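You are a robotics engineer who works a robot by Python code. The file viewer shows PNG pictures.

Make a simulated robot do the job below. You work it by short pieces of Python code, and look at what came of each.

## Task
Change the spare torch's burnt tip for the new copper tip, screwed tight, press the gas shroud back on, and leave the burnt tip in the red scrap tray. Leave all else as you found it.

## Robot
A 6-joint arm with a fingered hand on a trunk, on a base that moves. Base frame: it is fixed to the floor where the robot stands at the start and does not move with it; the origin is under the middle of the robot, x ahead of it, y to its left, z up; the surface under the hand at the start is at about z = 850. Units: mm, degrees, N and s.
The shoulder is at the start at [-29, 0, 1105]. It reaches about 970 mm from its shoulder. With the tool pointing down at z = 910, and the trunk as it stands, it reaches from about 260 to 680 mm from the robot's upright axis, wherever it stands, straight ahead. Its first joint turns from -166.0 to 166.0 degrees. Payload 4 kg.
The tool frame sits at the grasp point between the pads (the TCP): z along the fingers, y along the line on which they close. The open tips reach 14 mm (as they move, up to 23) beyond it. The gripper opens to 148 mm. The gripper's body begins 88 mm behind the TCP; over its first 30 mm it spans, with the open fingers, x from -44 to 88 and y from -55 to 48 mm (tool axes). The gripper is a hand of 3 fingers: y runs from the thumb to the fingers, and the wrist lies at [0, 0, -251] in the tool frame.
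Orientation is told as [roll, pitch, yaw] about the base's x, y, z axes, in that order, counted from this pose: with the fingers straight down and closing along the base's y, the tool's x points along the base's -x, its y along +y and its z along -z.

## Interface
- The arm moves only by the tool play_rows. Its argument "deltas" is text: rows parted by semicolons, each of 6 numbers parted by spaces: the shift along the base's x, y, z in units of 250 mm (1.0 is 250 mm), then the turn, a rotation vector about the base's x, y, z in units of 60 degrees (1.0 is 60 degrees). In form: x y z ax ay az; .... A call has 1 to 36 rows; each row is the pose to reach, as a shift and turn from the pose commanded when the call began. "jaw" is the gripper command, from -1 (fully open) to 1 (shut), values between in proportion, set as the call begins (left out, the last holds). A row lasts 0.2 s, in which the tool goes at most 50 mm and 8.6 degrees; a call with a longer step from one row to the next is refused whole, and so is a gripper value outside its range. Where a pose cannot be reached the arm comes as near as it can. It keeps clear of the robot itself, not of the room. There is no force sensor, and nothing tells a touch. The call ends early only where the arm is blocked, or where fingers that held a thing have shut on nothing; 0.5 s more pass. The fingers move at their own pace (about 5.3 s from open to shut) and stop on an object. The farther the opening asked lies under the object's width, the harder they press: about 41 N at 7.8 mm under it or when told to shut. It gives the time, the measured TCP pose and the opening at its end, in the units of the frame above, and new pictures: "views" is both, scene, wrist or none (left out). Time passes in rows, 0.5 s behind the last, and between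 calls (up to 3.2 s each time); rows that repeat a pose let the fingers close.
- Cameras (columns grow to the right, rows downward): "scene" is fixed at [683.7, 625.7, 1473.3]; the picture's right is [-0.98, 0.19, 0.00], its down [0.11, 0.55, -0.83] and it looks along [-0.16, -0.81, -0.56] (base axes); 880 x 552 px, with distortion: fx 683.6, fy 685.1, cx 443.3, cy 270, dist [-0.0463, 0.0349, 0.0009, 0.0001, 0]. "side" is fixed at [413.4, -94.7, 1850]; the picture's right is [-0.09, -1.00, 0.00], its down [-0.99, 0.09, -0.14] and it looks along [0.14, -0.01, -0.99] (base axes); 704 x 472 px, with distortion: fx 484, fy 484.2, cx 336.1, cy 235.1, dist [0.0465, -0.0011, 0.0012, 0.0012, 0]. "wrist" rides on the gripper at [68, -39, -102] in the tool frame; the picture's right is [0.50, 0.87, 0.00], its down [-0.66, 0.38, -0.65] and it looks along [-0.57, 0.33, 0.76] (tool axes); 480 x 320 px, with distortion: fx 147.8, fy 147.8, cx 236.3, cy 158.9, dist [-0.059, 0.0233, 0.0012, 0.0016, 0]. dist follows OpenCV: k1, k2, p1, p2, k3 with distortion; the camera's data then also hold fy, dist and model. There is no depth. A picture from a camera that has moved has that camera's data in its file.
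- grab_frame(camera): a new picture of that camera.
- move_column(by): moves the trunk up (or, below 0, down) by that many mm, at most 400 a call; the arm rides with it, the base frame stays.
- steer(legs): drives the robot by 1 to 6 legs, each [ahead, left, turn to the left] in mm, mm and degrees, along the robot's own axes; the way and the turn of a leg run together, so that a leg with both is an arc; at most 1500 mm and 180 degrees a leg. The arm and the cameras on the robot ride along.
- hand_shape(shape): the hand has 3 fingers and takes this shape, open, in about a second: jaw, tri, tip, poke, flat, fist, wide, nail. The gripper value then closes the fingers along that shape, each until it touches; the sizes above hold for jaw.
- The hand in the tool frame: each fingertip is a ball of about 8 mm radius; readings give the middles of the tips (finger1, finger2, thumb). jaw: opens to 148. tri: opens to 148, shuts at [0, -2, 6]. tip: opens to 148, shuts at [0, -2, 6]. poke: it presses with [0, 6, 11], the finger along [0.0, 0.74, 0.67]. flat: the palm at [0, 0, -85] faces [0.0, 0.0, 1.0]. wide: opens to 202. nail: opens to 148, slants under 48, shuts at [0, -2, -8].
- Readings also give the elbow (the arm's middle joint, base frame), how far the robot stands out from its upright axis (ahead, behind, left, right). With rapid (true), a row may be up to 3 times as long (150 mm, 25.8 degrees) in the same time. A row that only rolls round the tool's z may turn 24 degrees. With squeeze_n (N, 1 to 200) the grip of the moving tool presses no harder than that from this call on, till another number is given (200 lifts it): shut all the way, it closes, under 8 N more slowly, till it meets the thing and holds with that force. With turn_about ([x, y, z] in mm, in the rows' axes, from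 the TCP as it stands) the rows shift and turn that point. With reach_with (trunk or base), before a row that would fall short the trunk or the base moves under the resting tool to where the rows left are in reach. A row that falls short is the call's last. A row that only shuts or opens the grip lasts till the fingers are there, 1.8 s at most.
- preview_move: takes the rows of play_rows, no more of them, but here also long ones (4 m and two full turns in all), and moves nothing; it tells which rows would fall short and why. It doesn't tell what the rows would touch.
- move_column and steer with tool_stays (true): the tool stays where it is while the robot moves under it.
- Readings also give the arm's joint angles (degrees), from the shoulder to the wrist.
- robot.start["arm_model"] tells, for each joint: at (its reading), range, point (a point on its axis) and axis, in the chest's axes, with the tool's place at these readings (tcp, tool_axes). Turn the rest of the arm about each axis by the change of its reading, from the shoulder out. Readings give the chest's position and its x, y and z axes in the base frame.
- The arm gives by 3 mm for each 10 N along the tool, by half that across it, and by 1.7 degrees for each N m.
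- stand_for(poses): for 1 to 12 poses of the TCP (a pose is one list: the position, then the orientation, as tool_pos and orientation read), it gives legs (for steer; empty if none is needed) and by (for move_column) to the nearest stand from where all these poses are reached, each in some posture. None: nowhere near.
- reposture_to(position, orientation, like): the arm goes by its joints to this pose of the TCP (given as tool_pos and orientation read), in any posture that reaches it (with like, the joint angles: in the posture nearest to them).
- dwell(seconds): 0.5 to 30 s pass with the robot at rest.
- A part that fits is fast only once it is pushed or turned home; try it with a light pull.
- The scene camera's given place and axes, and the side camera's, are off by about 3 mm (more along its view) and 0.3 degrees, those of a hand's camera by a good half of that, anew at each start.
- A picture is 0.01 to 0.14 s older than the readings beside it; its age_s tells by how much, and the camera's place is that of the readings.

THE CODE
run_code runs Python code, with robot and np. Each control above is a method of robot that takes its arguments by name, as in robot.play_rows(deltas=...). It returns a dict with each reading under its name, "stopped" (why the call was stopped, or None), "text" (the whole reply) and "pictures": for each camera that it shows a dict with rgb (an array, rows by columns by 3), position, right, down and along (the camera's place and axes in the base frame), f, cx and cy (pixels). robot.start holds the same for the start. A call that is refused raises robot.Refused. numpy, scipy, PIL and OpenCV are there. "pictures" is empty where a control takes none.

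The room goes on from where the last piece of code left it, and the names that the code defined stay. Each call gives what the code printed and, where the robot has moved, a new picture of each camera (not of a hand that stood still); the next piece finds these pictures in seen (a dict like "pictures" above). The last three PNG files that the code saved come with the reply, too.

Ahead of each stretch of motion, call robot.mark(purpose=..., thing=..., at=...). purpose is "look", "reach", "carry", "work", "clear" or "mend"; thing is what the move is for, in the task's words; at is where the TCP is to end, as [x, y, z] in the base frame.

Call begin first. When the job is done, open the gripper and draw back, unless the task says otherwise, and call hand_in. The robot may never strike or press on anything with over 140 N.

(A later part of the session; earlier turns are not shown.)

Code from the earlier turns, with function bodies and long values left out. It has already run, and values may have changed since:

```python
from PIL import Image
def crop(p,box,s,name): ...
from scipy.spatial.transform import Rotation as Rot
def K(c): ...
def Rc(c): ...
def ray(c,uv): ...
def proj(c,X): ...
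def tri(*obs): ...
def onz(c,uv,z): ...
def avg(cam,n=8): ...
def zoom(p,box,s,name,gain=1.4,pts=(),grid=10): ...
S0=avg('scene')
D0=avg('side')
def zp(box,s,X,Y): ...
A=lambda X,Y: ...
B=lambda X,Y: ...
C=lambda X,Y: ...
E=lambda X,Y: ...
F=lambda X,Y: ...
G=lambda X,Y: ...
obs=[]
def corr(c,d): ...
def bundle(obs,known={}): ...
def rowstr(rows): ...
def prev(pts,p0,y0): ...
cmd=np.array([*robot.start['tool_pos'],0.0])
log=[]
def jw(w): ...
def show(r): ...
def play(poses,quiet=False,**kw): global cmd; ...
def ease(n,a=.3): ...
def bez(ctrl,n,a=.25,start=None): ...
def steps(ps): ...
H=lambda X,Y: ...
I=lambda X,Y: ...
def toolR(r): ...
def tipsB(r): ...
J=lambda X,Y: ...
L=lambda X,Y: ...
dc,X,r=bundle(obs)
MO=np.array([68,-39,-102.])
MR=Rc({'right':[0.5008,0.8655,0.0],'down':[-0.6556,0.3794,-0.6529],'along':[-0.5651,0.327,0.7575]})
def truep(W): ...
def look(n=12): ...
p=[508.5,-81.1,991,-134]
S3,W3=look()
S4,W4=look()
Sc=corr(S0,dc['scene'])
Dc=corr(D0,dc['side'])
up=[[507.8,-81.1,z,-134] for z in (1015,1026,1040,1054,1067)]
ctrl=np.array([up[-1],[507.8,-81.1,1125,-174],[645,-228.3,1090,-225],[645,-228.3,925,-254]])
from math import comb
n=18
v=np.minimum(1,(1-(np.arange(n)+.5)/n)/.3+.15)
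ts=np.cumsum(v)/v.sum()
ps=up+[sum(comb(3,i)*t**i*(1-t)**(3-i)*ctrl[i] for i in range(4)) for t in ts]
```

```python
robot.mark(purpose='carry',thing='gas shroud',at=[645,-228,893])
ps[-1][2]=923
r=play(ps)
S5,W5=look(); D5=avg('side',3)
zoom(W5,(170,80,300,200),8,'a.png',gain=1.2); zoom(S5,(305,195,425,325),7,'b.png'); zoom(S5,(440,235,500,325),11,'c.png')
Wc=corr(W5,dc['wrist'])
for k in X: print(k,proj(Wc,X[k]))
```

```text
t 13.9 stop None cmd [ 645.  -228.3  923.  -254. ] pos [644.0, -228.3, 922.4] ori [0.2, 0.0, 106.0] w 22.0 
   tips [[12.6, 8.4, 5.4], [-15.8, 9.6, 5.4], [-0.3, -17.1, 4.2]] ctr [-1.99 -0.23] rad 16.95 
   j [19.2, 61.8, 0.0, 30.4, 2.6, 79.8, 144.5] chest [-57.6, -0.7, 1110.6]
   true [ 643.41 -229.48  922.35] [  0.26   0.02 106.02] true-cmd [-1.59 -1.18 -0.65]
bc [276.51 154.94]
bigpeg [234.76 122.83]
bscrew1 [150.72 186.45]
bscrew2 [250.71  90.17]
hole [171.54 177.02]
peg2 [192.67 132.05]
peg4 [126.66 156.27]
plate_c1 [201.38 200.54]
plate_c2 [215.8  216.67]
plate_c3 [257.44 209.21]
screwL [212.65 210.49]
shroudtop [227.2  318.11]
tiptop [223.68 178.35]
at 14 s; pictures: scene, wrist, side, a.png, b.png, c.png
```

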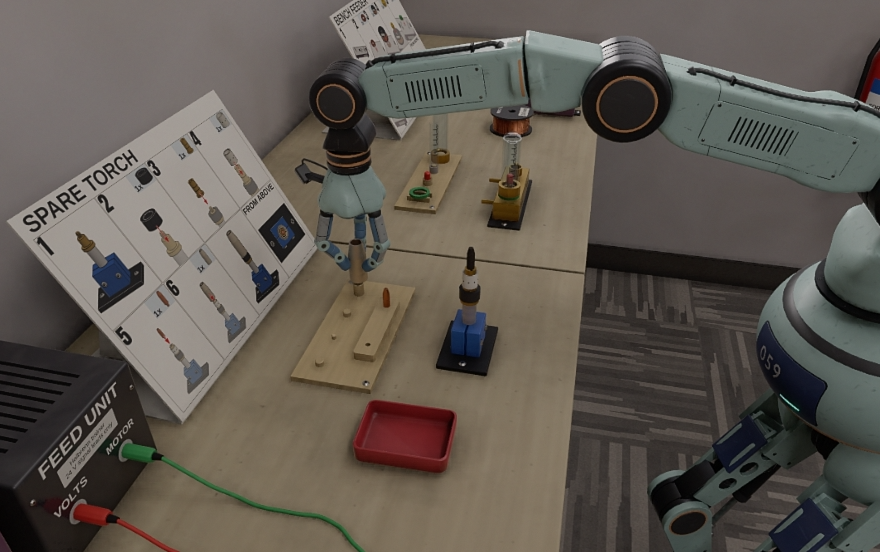

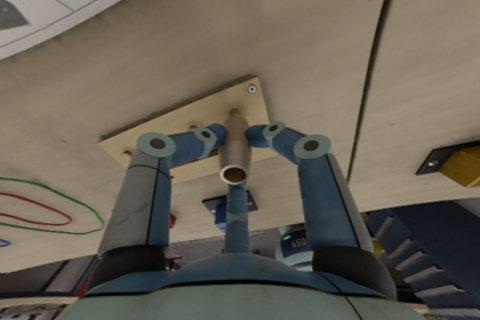

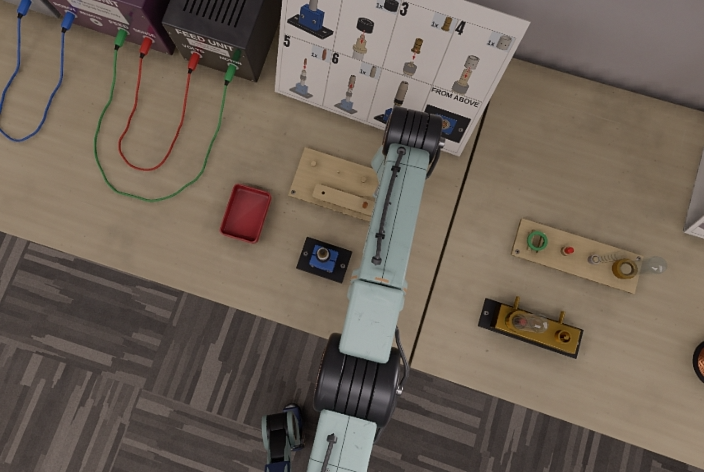

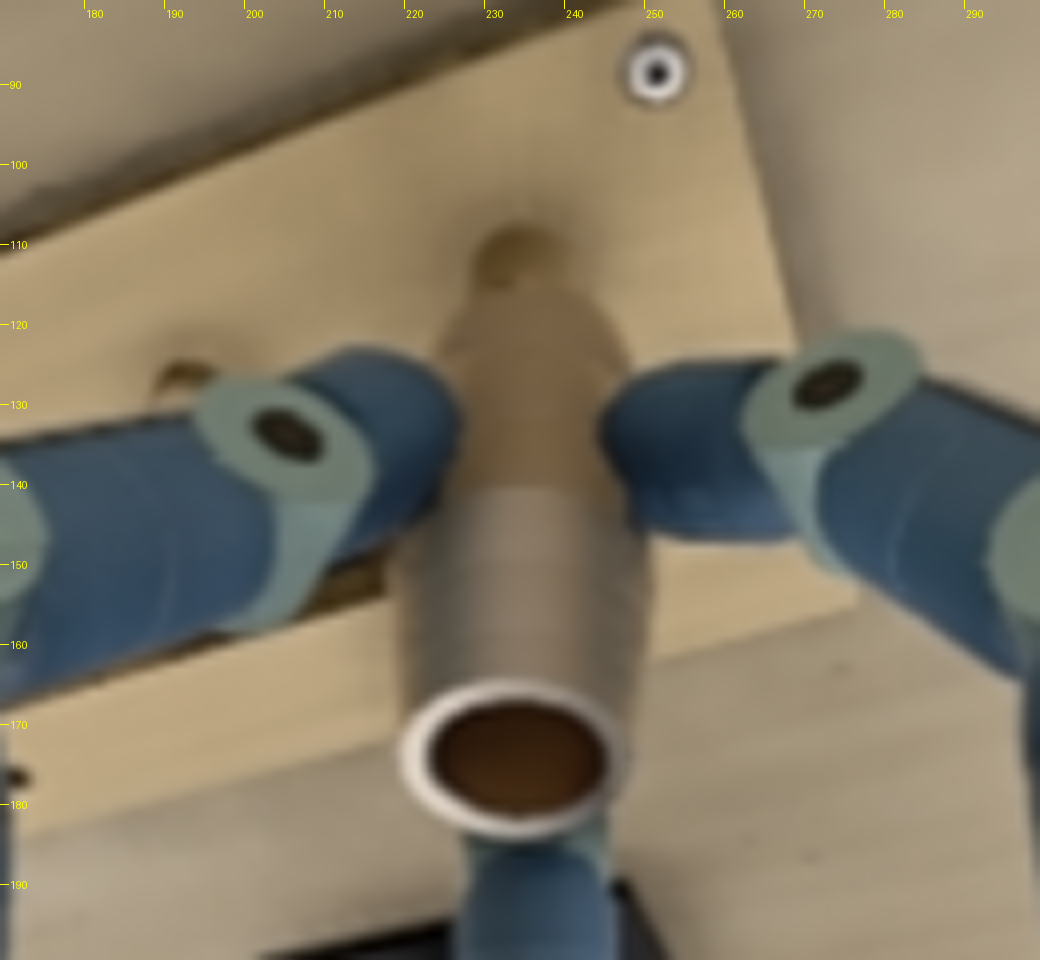

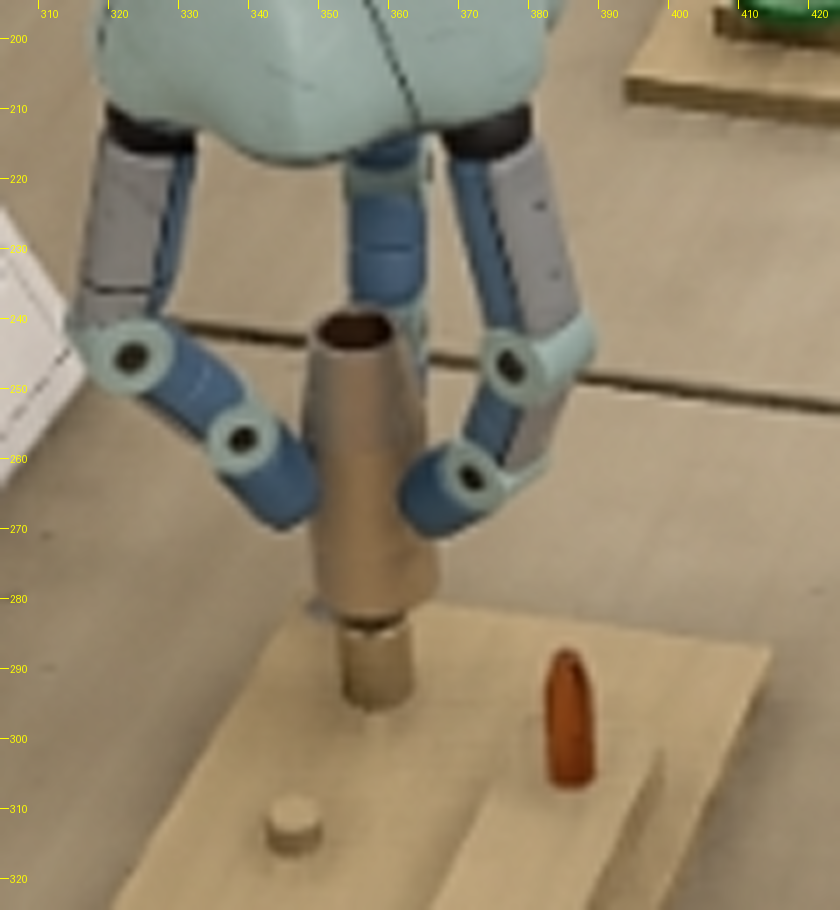

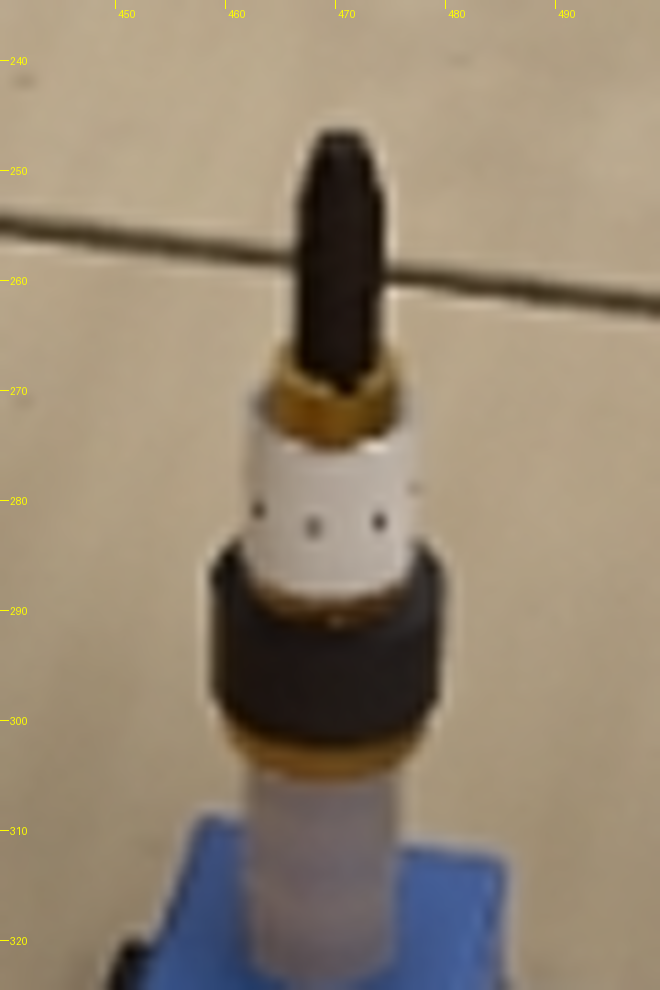

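```python
M=lambda X,Y: zp((170,80),8,X,Y)
for k,uv in {'bscrew2':M(657,73),'hole':M(14,778),'plate_c3':(257.6,209.0)}.items():
    if k!='plate_c3': obs.append(('wrist',W5,k,uv,.4))
obs.append(('wrist',W3,'shroudtop',zp((170,90),8,527,666),.4))
dc,X,r=bundle(obs); print(dc); 
for k in X: print(k,X[k])
print(np.abs(r.fun).max(), r.fun[18:].std())
Sc=corr(S0,dc['scene']);Dc=corr(D0,dc['side'])
from scipy.optimize import brentq
def zfront(xy,rad,row):
    d=Sc['position'][:2]-xy[:2]; d/=np.linalg.norm(d); q=xy[:2]+rad*d
    return brentq(lambda z: proj(Sc,[q[0],q[1],z])[1]-row,700,1200)
T=X['shroudtop']
print('board',zfront(X['bigpeg'],8,295.8),'shroud bottom now',zfront(X['bigpeg']+[0,-1,0],13,283.0),'on torch',zfront(T,13,293.0))
print('tip top',zfront(T,-2.5,246.2),'tip bottom',zfront(T,5,269.5),'diffuser top',zfront(T,7.5,275.2))
print('new tip top',zfront(X['tiptop'],-2.5,287.0),'bottom',zfront(X['tiptop'],5,307.2))
zoom(D5,(305,238,341,274),24,'a.png'); zoom(S5,(452,240,488,280),24,'b.png',gain=2.2); zoom(S5,(370,280,402,314),24,'c.png',gain=1.6)
```

```text
{'scene': array([ 0.62,  0.23, -1.42,  0.31, -0.13,  0.16]), 'side': array([ 1.25, -0.06, -1.33,  0.06, -0.12, -0.15]), 'wrist': array([ 0.06,  0.6 ,  5.92,  0.14, -0.01,  0.  ])}
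bc [ 556.6  -229.3   853.01]
bigpeg [ 643.8 -228.8  873.6]
bscrew1 [654.02 -28.95 856.95]
bscrew2 [ 653.09 -261.83  855.97]
hole [644.17 -91.53 867.02]
peg2 [ 666.62 -178.22  861.03]
peg4 [710.84 -76.77 861.24]
plate_c1 [557.89 -49.12 849.17]
plate_c2 [494.67 -21.01 850.44]
plate_c3 [ 454.37 -112.59  851.27]
screwL [522.33 -43.45 854.7 ]
shroudtop [ 506.39  -81.07 1016.27]
tiptop [ 607.76 -174.44  897.16]
2.9585717233684634 0.39234633731833835
board 854.8787288601723 shroud bottom now 881.5587869178238 on torch 950.8083049902381
tip top 1012.5987472520118 tip bottom 982.1382676887115 diffuser top 975.0097074326505
new tip top 897.2809955883196 bottom 866.3592360913416
at 14 s; pictures: a.png, b.png, c.png
```

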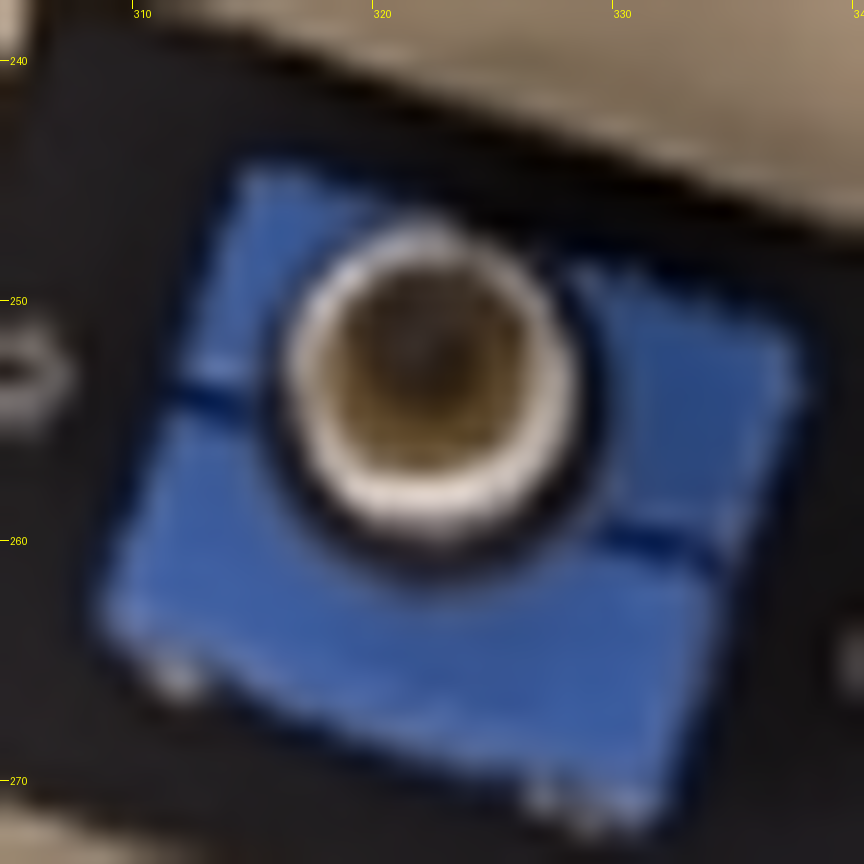

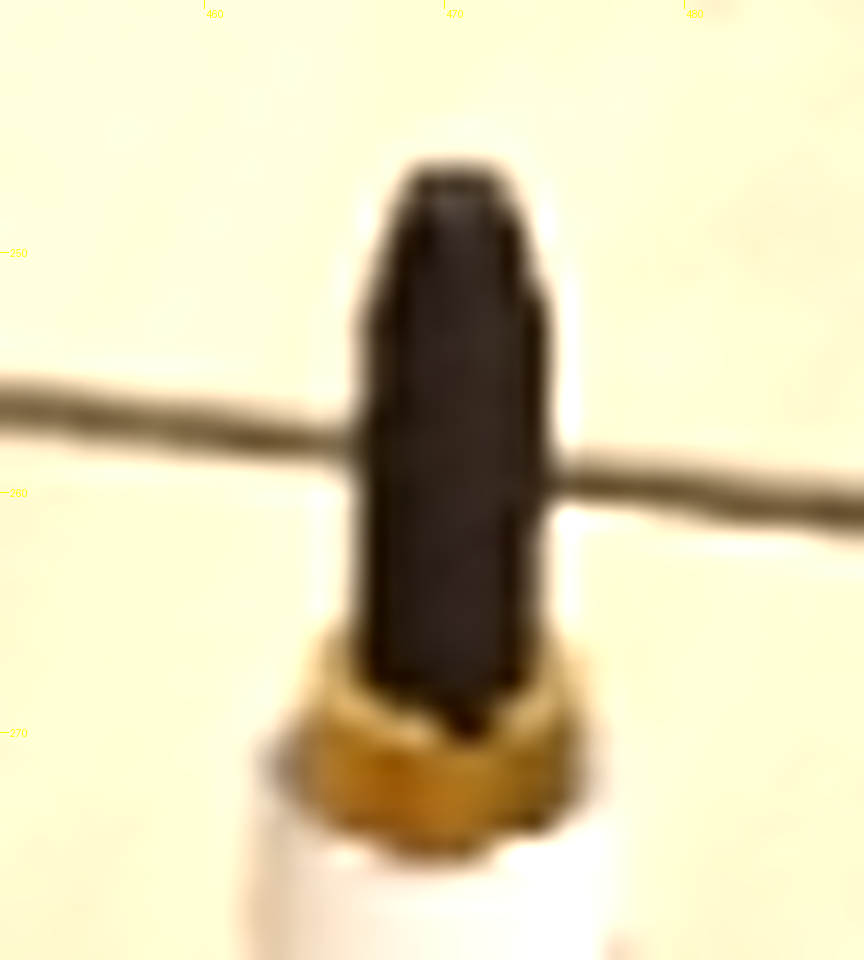

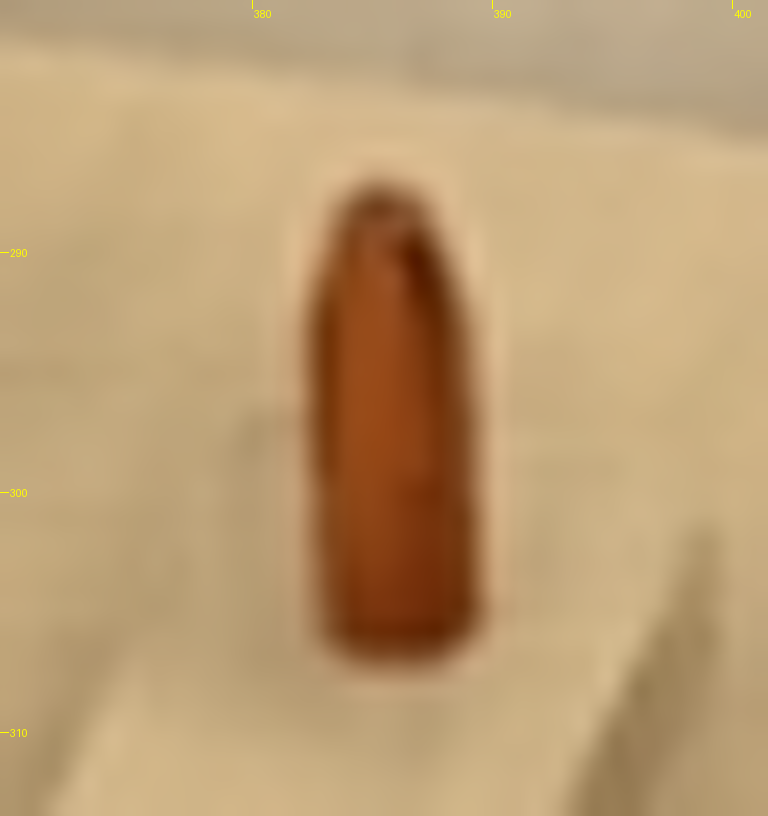

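```python
robot.mark(purpose='carry',thing='gas shroud',at=[646,-227.3,895.5])
r=play([[646,-227.3,z,-254] for z in (920,915,909,903,898,895.5)])
S6,W6=look()
zoom(W6,(170,80,300,200),8,'a.png',gain=1.2); zoom(S6,(305,205,425,335),7,'b.png')
print(proj(Sc,X['bigpeg']*[1,1,0]+[0.6,13,854.9]))
```

```text
t 15.6 stop None cmd [ 646.  -227.3  895.5 -254. ] pos [645.8, -225.6, 894.7] ori [0.2, 0.0, 106.1] w 21.8 
   tips [[13.6, 8.8, 4.6], [-16.5, 9.4, 4.6], [-0.3, -17.1, 4.2]] ctr [-1.63  0.29] rad 17.44 
   j [18.8, 63.7, 0.0, 31.2, 2.6, 77.2, 144.7] chest [-57.7, -0.7, 1110.6]
   true [ 644.85 -225.7   896.22] [  0.2    0.02 105.98] true-cmd [-1.15  1.6   0.72]
[359.2  297.73]
at 16 s; pictures: scene, wrist, side, a.png, b.png
```

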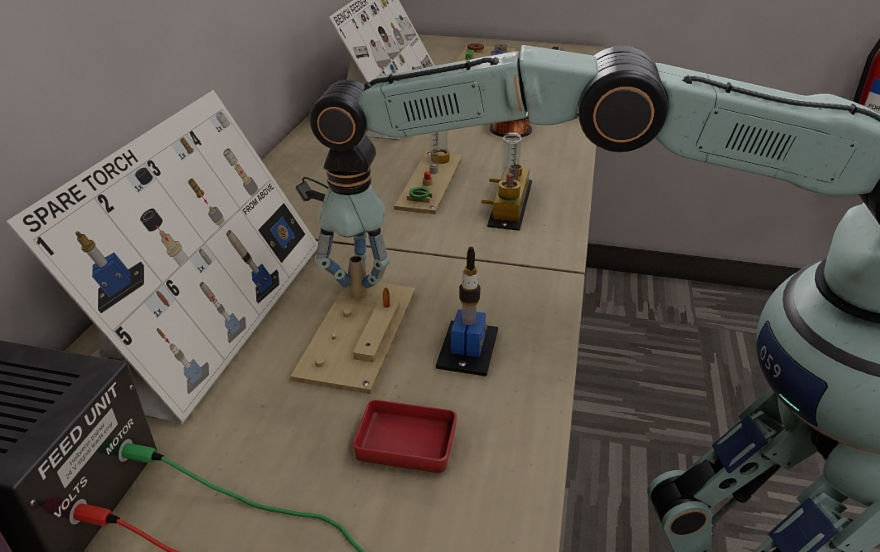

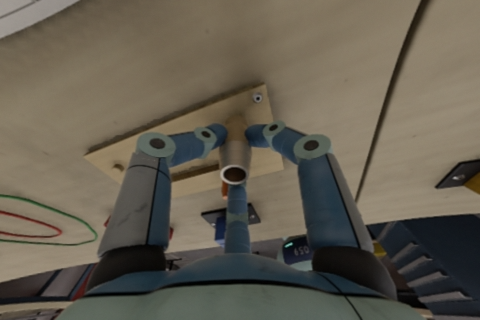

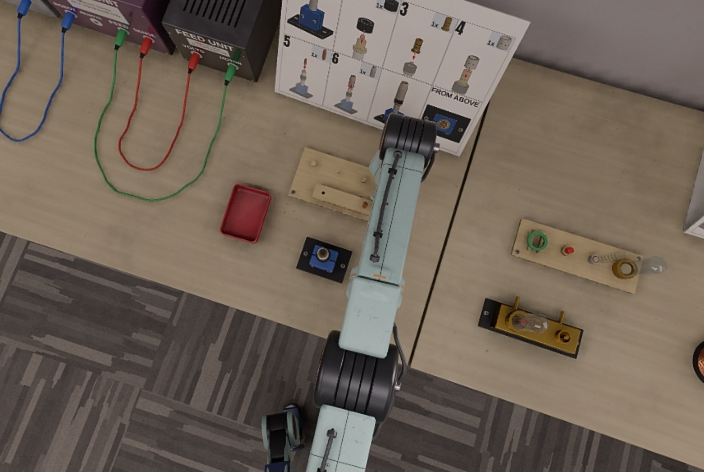

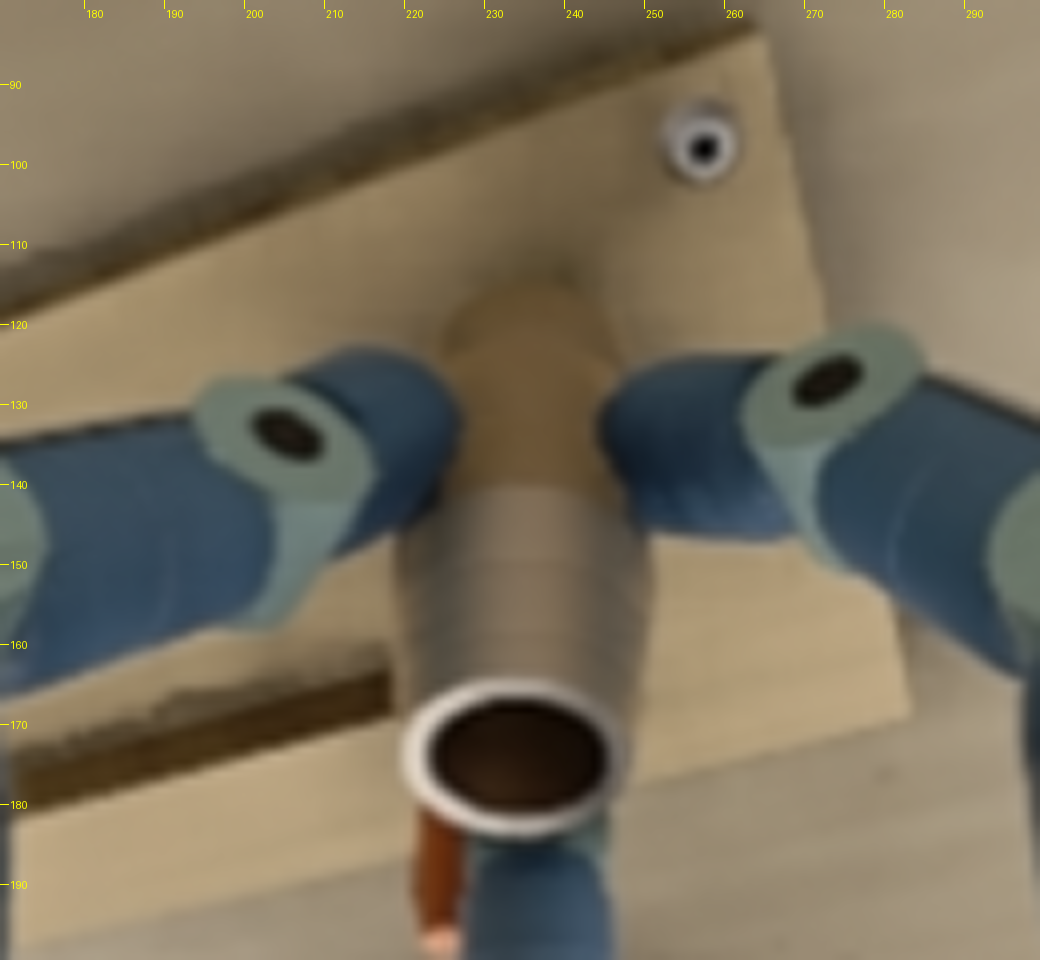

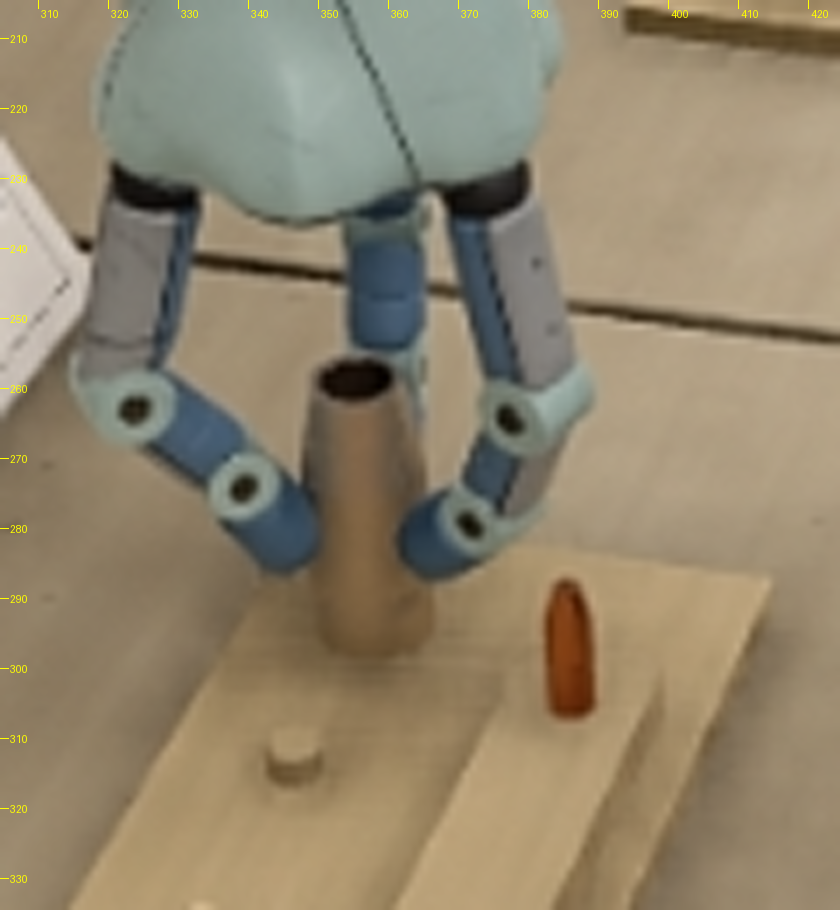

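```python
for W,uv in ((W5,M(657,73)),(W6,M(704,148))): print(proj(corr(W,dc['wrist']),X['bscrew2']),uv)
print(proj(corr(W6,dc['wrist']),X['bc']),M(912,714),proj(corr(W6,dc['wrist']),X['tiptop']),M(440,950))
PEG=cmd.copy()
robot.mark(purpose='clear',thing='gas shroud',at=[646,-227.8,950])
r=play([cmd.copy()]*2+[[645.6,-228,z,-254] for z in (901,915,933,950)],jaw=jw(36))
robot.mark(purpose='reach',thing='burnt tip',at=[507.5,-81,1002])
ps=bez([[640,-222,1075,-254],[507.5,-81.2,1115,-254],[507.5,-81.2,1032,-254]],12); print(steps(ps)); print(np.array(ps))
r=play(ps,jaw=jw(26))
S7,W7=look()
zoom(W7,(190,70,285,185),9,'a.png',gain=1.3); zoom(S7,(420,190,520,320),8,'b.png'); zoom(S7,(325,240,405,320),9,'c.png')
Wc=corr(W7,dc['wrist']); print(proj(Wc,[T[0],T[1],1012.6]),proj(Wc,[T[0],T[1],982]))
```

```text
[251.48  88.69] (251.625, 88.625)
[258.11  95.1 ] (257.5, 98.0)
[283.99 166.05] (283.5, 168.75) [225.85 194.72] (224.5, 198.25)
t 17.8 stop None cmd [ 645.6 -228.   950.  -254. ] pos [644.5, -225.4, 949.0] ori [0.2, 0.0, 106.1] w 36.6 
   tips [[23.7, 13.1, 6.1], [-22.5, 13.2, 6.0], [0.0, -26.3, 6.4]] ctr [0.57 0.18] rad 26.49 
   j [19.0, 61.0, 0.0, 27.7, 2.6, 83.3, 144.8] chest [-57.8, -0.7, 1110.6]
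(12, np.float64(33.66212439451021), np.float64(1.1368683772161603e-13))
[[ 644.68 -227.02  961.73 -254.  ]
 [ 640.57 -222.64  984.15 -254.  ]
 [ 629.5  -210.87 1013.68 -254.  ]
 [ 613.65 -194.02 1038.1  -254.  ]
 [ 594.77 -173.95 1056.61 -254.  ]
 [ 574.45 -152.35 1069.   -254.  ]
 [ 554.3  -130.94 1075.02 -254.  ]
 [ 535.93 -111.41 1074.44 -254.  ]
 [ 520.94  -95.48 1067.02 -254.  ]
 [ 511.05  -84.97 1052.83 -254.  ]
 [ 507.9   -81.62 1039.59 -254.  ]
 [ 507.5   -81.2  1032.   -254.  ]]
t 20.5 stop None cmd [ 507.5  -81.2 1032.  -254. ] pos [508.8, -81.1, 1032.3] ori [0.3, 0.0, 106.1] w 26.0 
   tips [[17.7, 10.1, 6.0], [-17.7, 9.9, 6.3], [0.0, -21.5, 6.2]] ctr [ 0.06 -0.78] rad 20.72 
   j [9.0, 21.7, 0.0, 87.6, 1.3, 62.4, 154.4] chest [-57.7, -0.7, 1110.6]
   true [ 507.63  -80.72 1031.82] [  0.33   0.09 106.12] true-cmd [ 0.13  0.48 -0.18]
[236.96 137.17] [236.71 121.95]
at 21 s; pictures: scene, wrist, side, a.png, b.png, c.png
```

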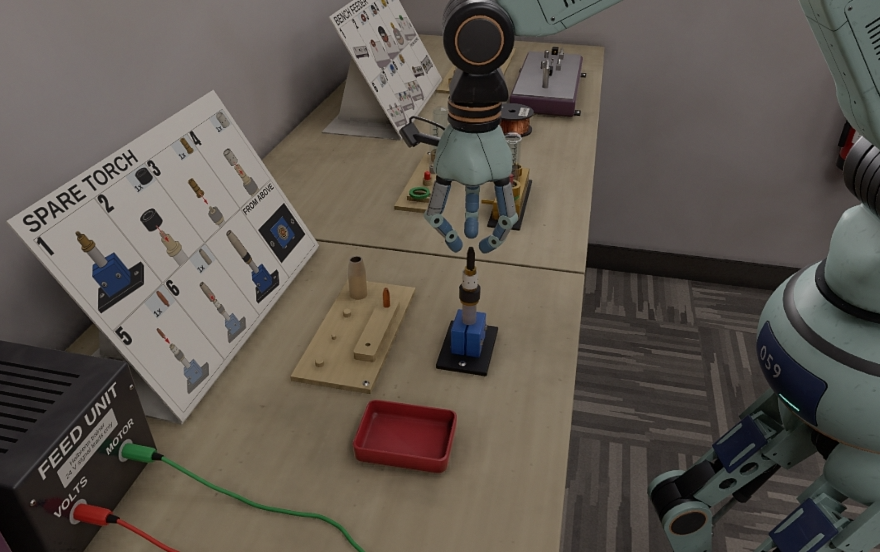

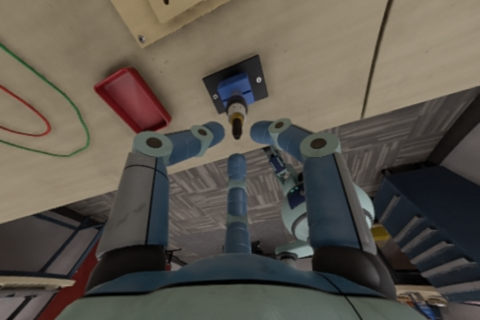

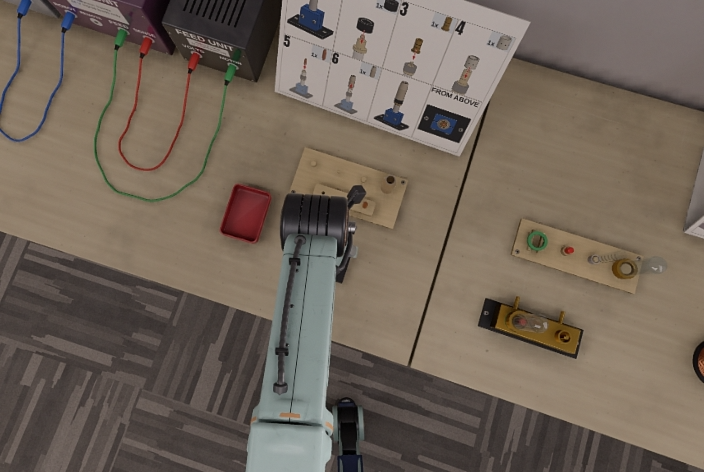

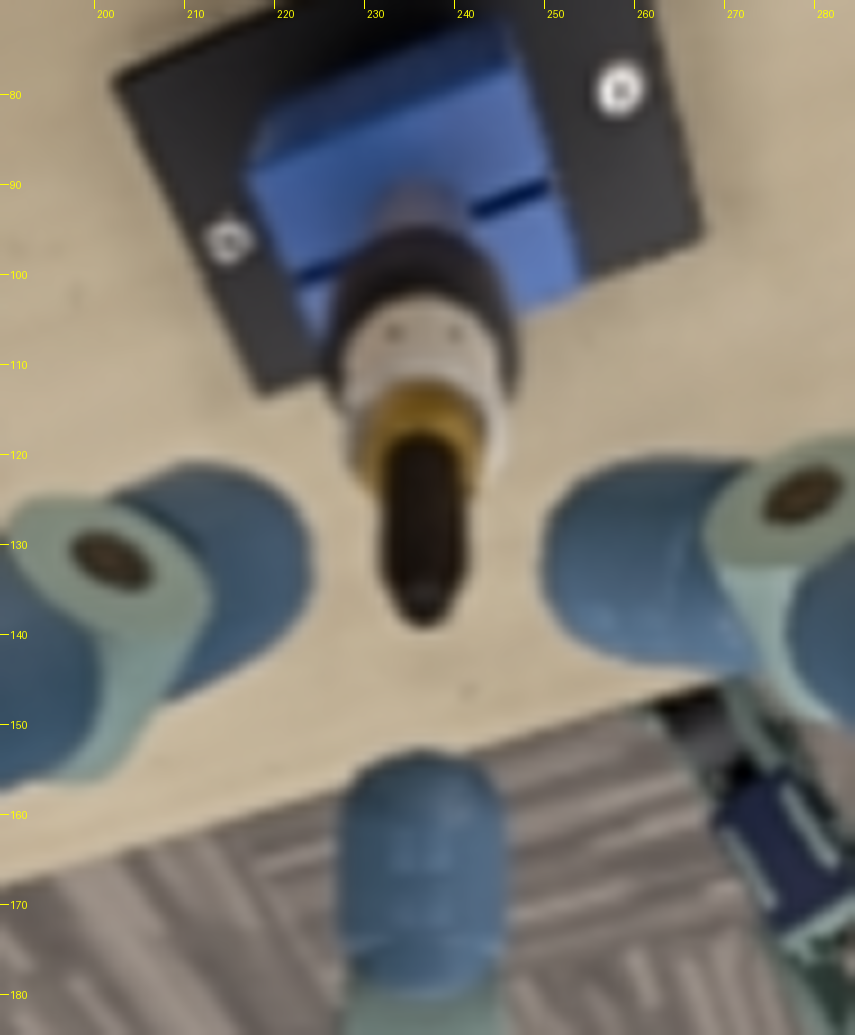

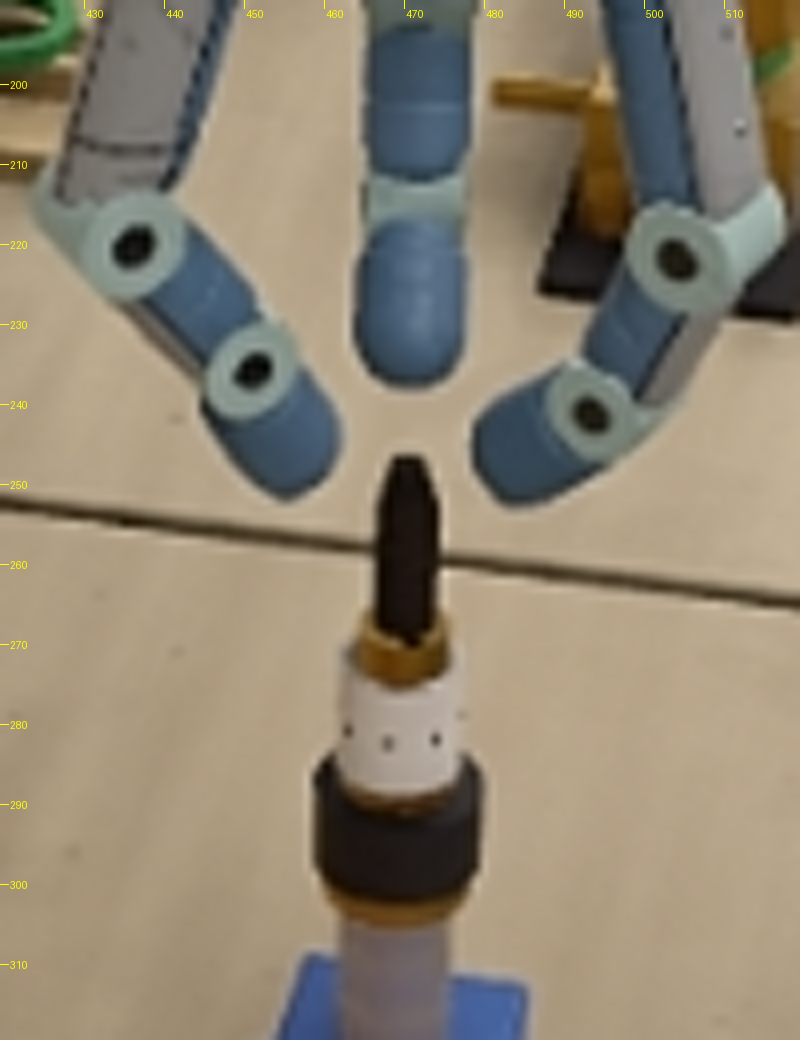

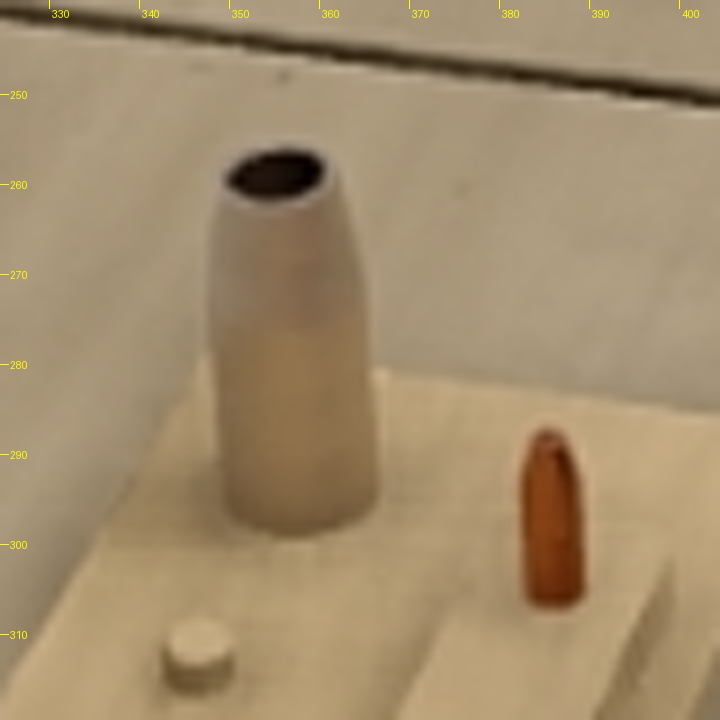

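```python
AX=np.array([507.3,-81.2])
robot.mark(purpose='reach',thing='burnt tip',at=[*AX,1003.5])
r=play(bez([[*AX,1003.5,-266]],4))
S8,W8=look()
r=play([cmd.copy()],jaw=1,squeeze_n=40)
S9,W9=look()
def pair(ps,box,s,name,gain=1.4):
    ims=[zoom(p,box,s,None,gain=gain) for p in ps]; o=Image.new('RGB',(sum(i.width for i in ims),ims[0].height)); x=0
    for i in ims: o.paste(i,(x,0)); x+=i.width
    o.save(name)
pair([W8,W9],(200,100,275,185),9,'a.png',1.3); pair([S8,S9],(435,225,505,310),9,'b.png')
```

```text
t 21.8 stop None cmd [ 507.3  -81.2 1003.5 -266. ] pos [508.4, -79.1, 1003.7] ori [-0.3, 0.1, 94.2] w 26.0 
   tips [[17.7, 10.1, 6.0], [-17.7, 9.9, 6.3], [0.0, -21.5, 6.2]] ctr [ 0.06 -0.78] rad 20.72 
   j [8.7, 23.3, 0.0, 90.1, 1.3, 57.9, 166.6] chest [-57.9, -0.7, 1110.6]
   true [ 508.37  -79.05 1004.55] [-0.26  0.15 94.05] true-cmd [1.07 2.15 1.05]
t 24.2 stop None cmd [ 507.3  -81.2 1003.5 -266. ] pos [509.4, -79.2, 1002.6] ori [-0.2, 0.1, 94.2] w 6.9 
   tips [[10.4, 4.6, 4.9], [-6.9, 3.0, 4.9], [-0.1, -8.2, 2.9]] ctr [2.03 0.76] rad 9.21 
   j [8.7, 23.3, 0.0, 90.2, 1.3, 57.8, 166.5] chest [-58.7, -1.0, 1110.8]
   true [ 508.88  -78.65 1002.45] [-0.05  0.01 94.06] true-cmd [ 1.58  2.55 -1.05]
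at 24 s; pictures: scene, wrist, side, a.png, b.png
```

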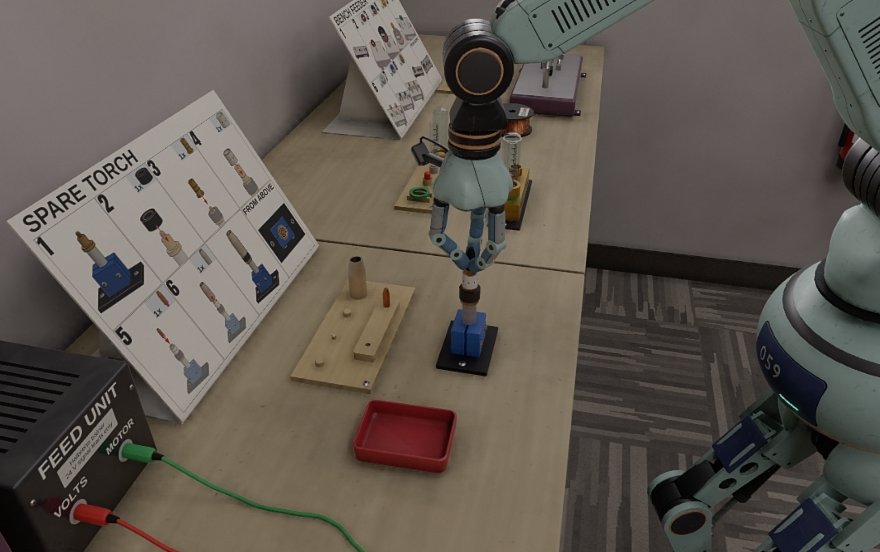

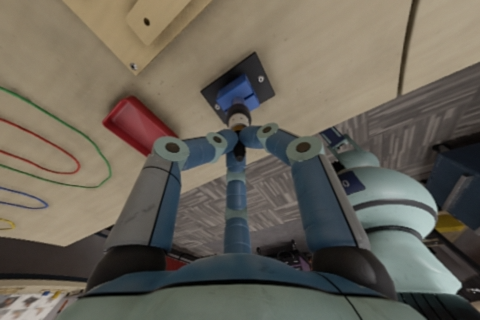

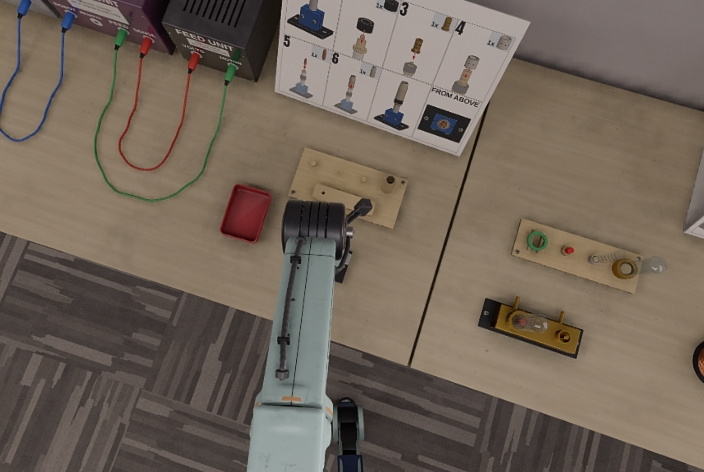

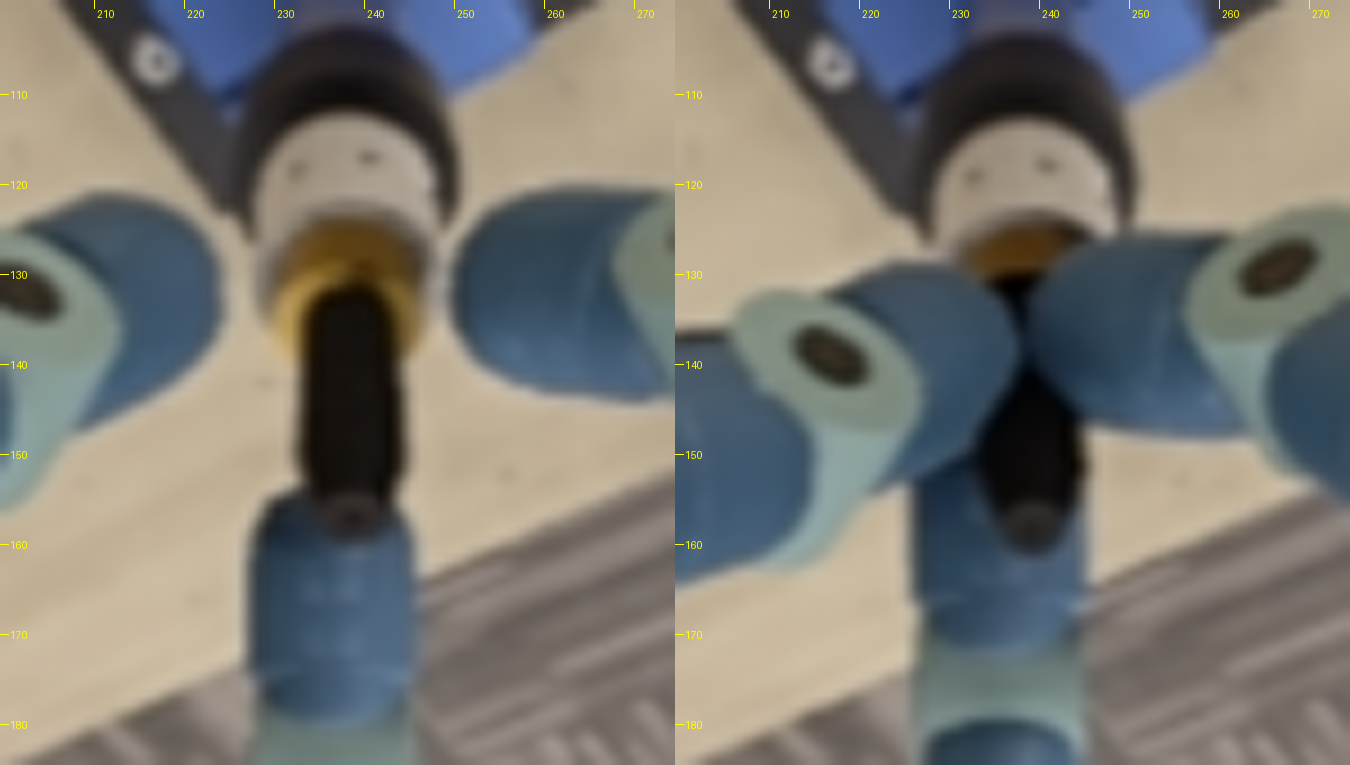

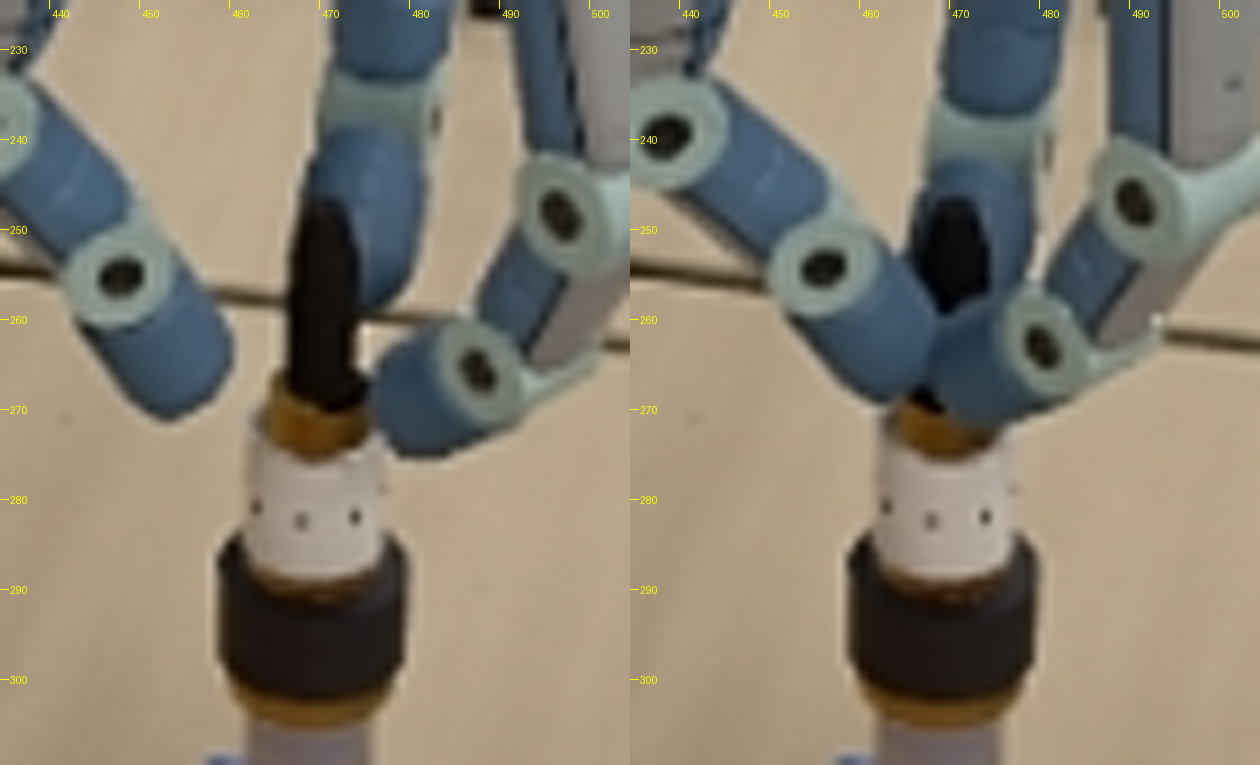

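```python
AX=np.array([506.6,-82.2])
def stroke(y1,xy,z0,z1,step=22):
    y0=cmd[3]; s=np.sign(y1-y0); a=y0+s*12; b=y1-s*12
    n=int(np.ceil(abs(b-a)/step))
    ps=[[*((cmd[:2]+xy)/2),(cmd[2]+z0)/2,y0+s*4],[*xy,z0,a]]+[[*xy,z0,a+(b-a)*(i+1)/n] for i in range(n)]+[[*xy,(z0+z1)/2,y1-s*4],[*xy,z1,y1]]
    return ps
robot.mark(purpose='work',thing='burnt tip',at=[*AX,1006])
r=play(stroke(62,AX,1004,1006,20))
S10,W10=look()
pair([W9,W10],(200,100,275,185),9,'a.png',1.5); pair([S9,S10],(435,225,505,310),9,'b.png',1.7)
```

```text
t 28.6 stop None cmd [ 506.6  -82.2 1006.    62. ] pos [504.0, -87.9, 1007.9] ori [0.1, 0.1, 61.9] w 0.1 
   tips [[-17.1, 5.7, -4.0], [-7.0, -13.5, 1.9], [0.5, 6.0, 0.9]] ctr [-8.17 -1.86] rad 11.70 
   j [9.7, 22.7, 0.0, 90.1, 1.5, 58.9, -162.3] chest [-59.7, -1.5, 1109.3]
   true [ 502.7   -88.16 1008.55] [ 0.2  -0.01 61.91] true-cmd [-3.9  -5.96  2.55]
at 29 s; pictures: scene, wrist, side, a.png, b.png
```

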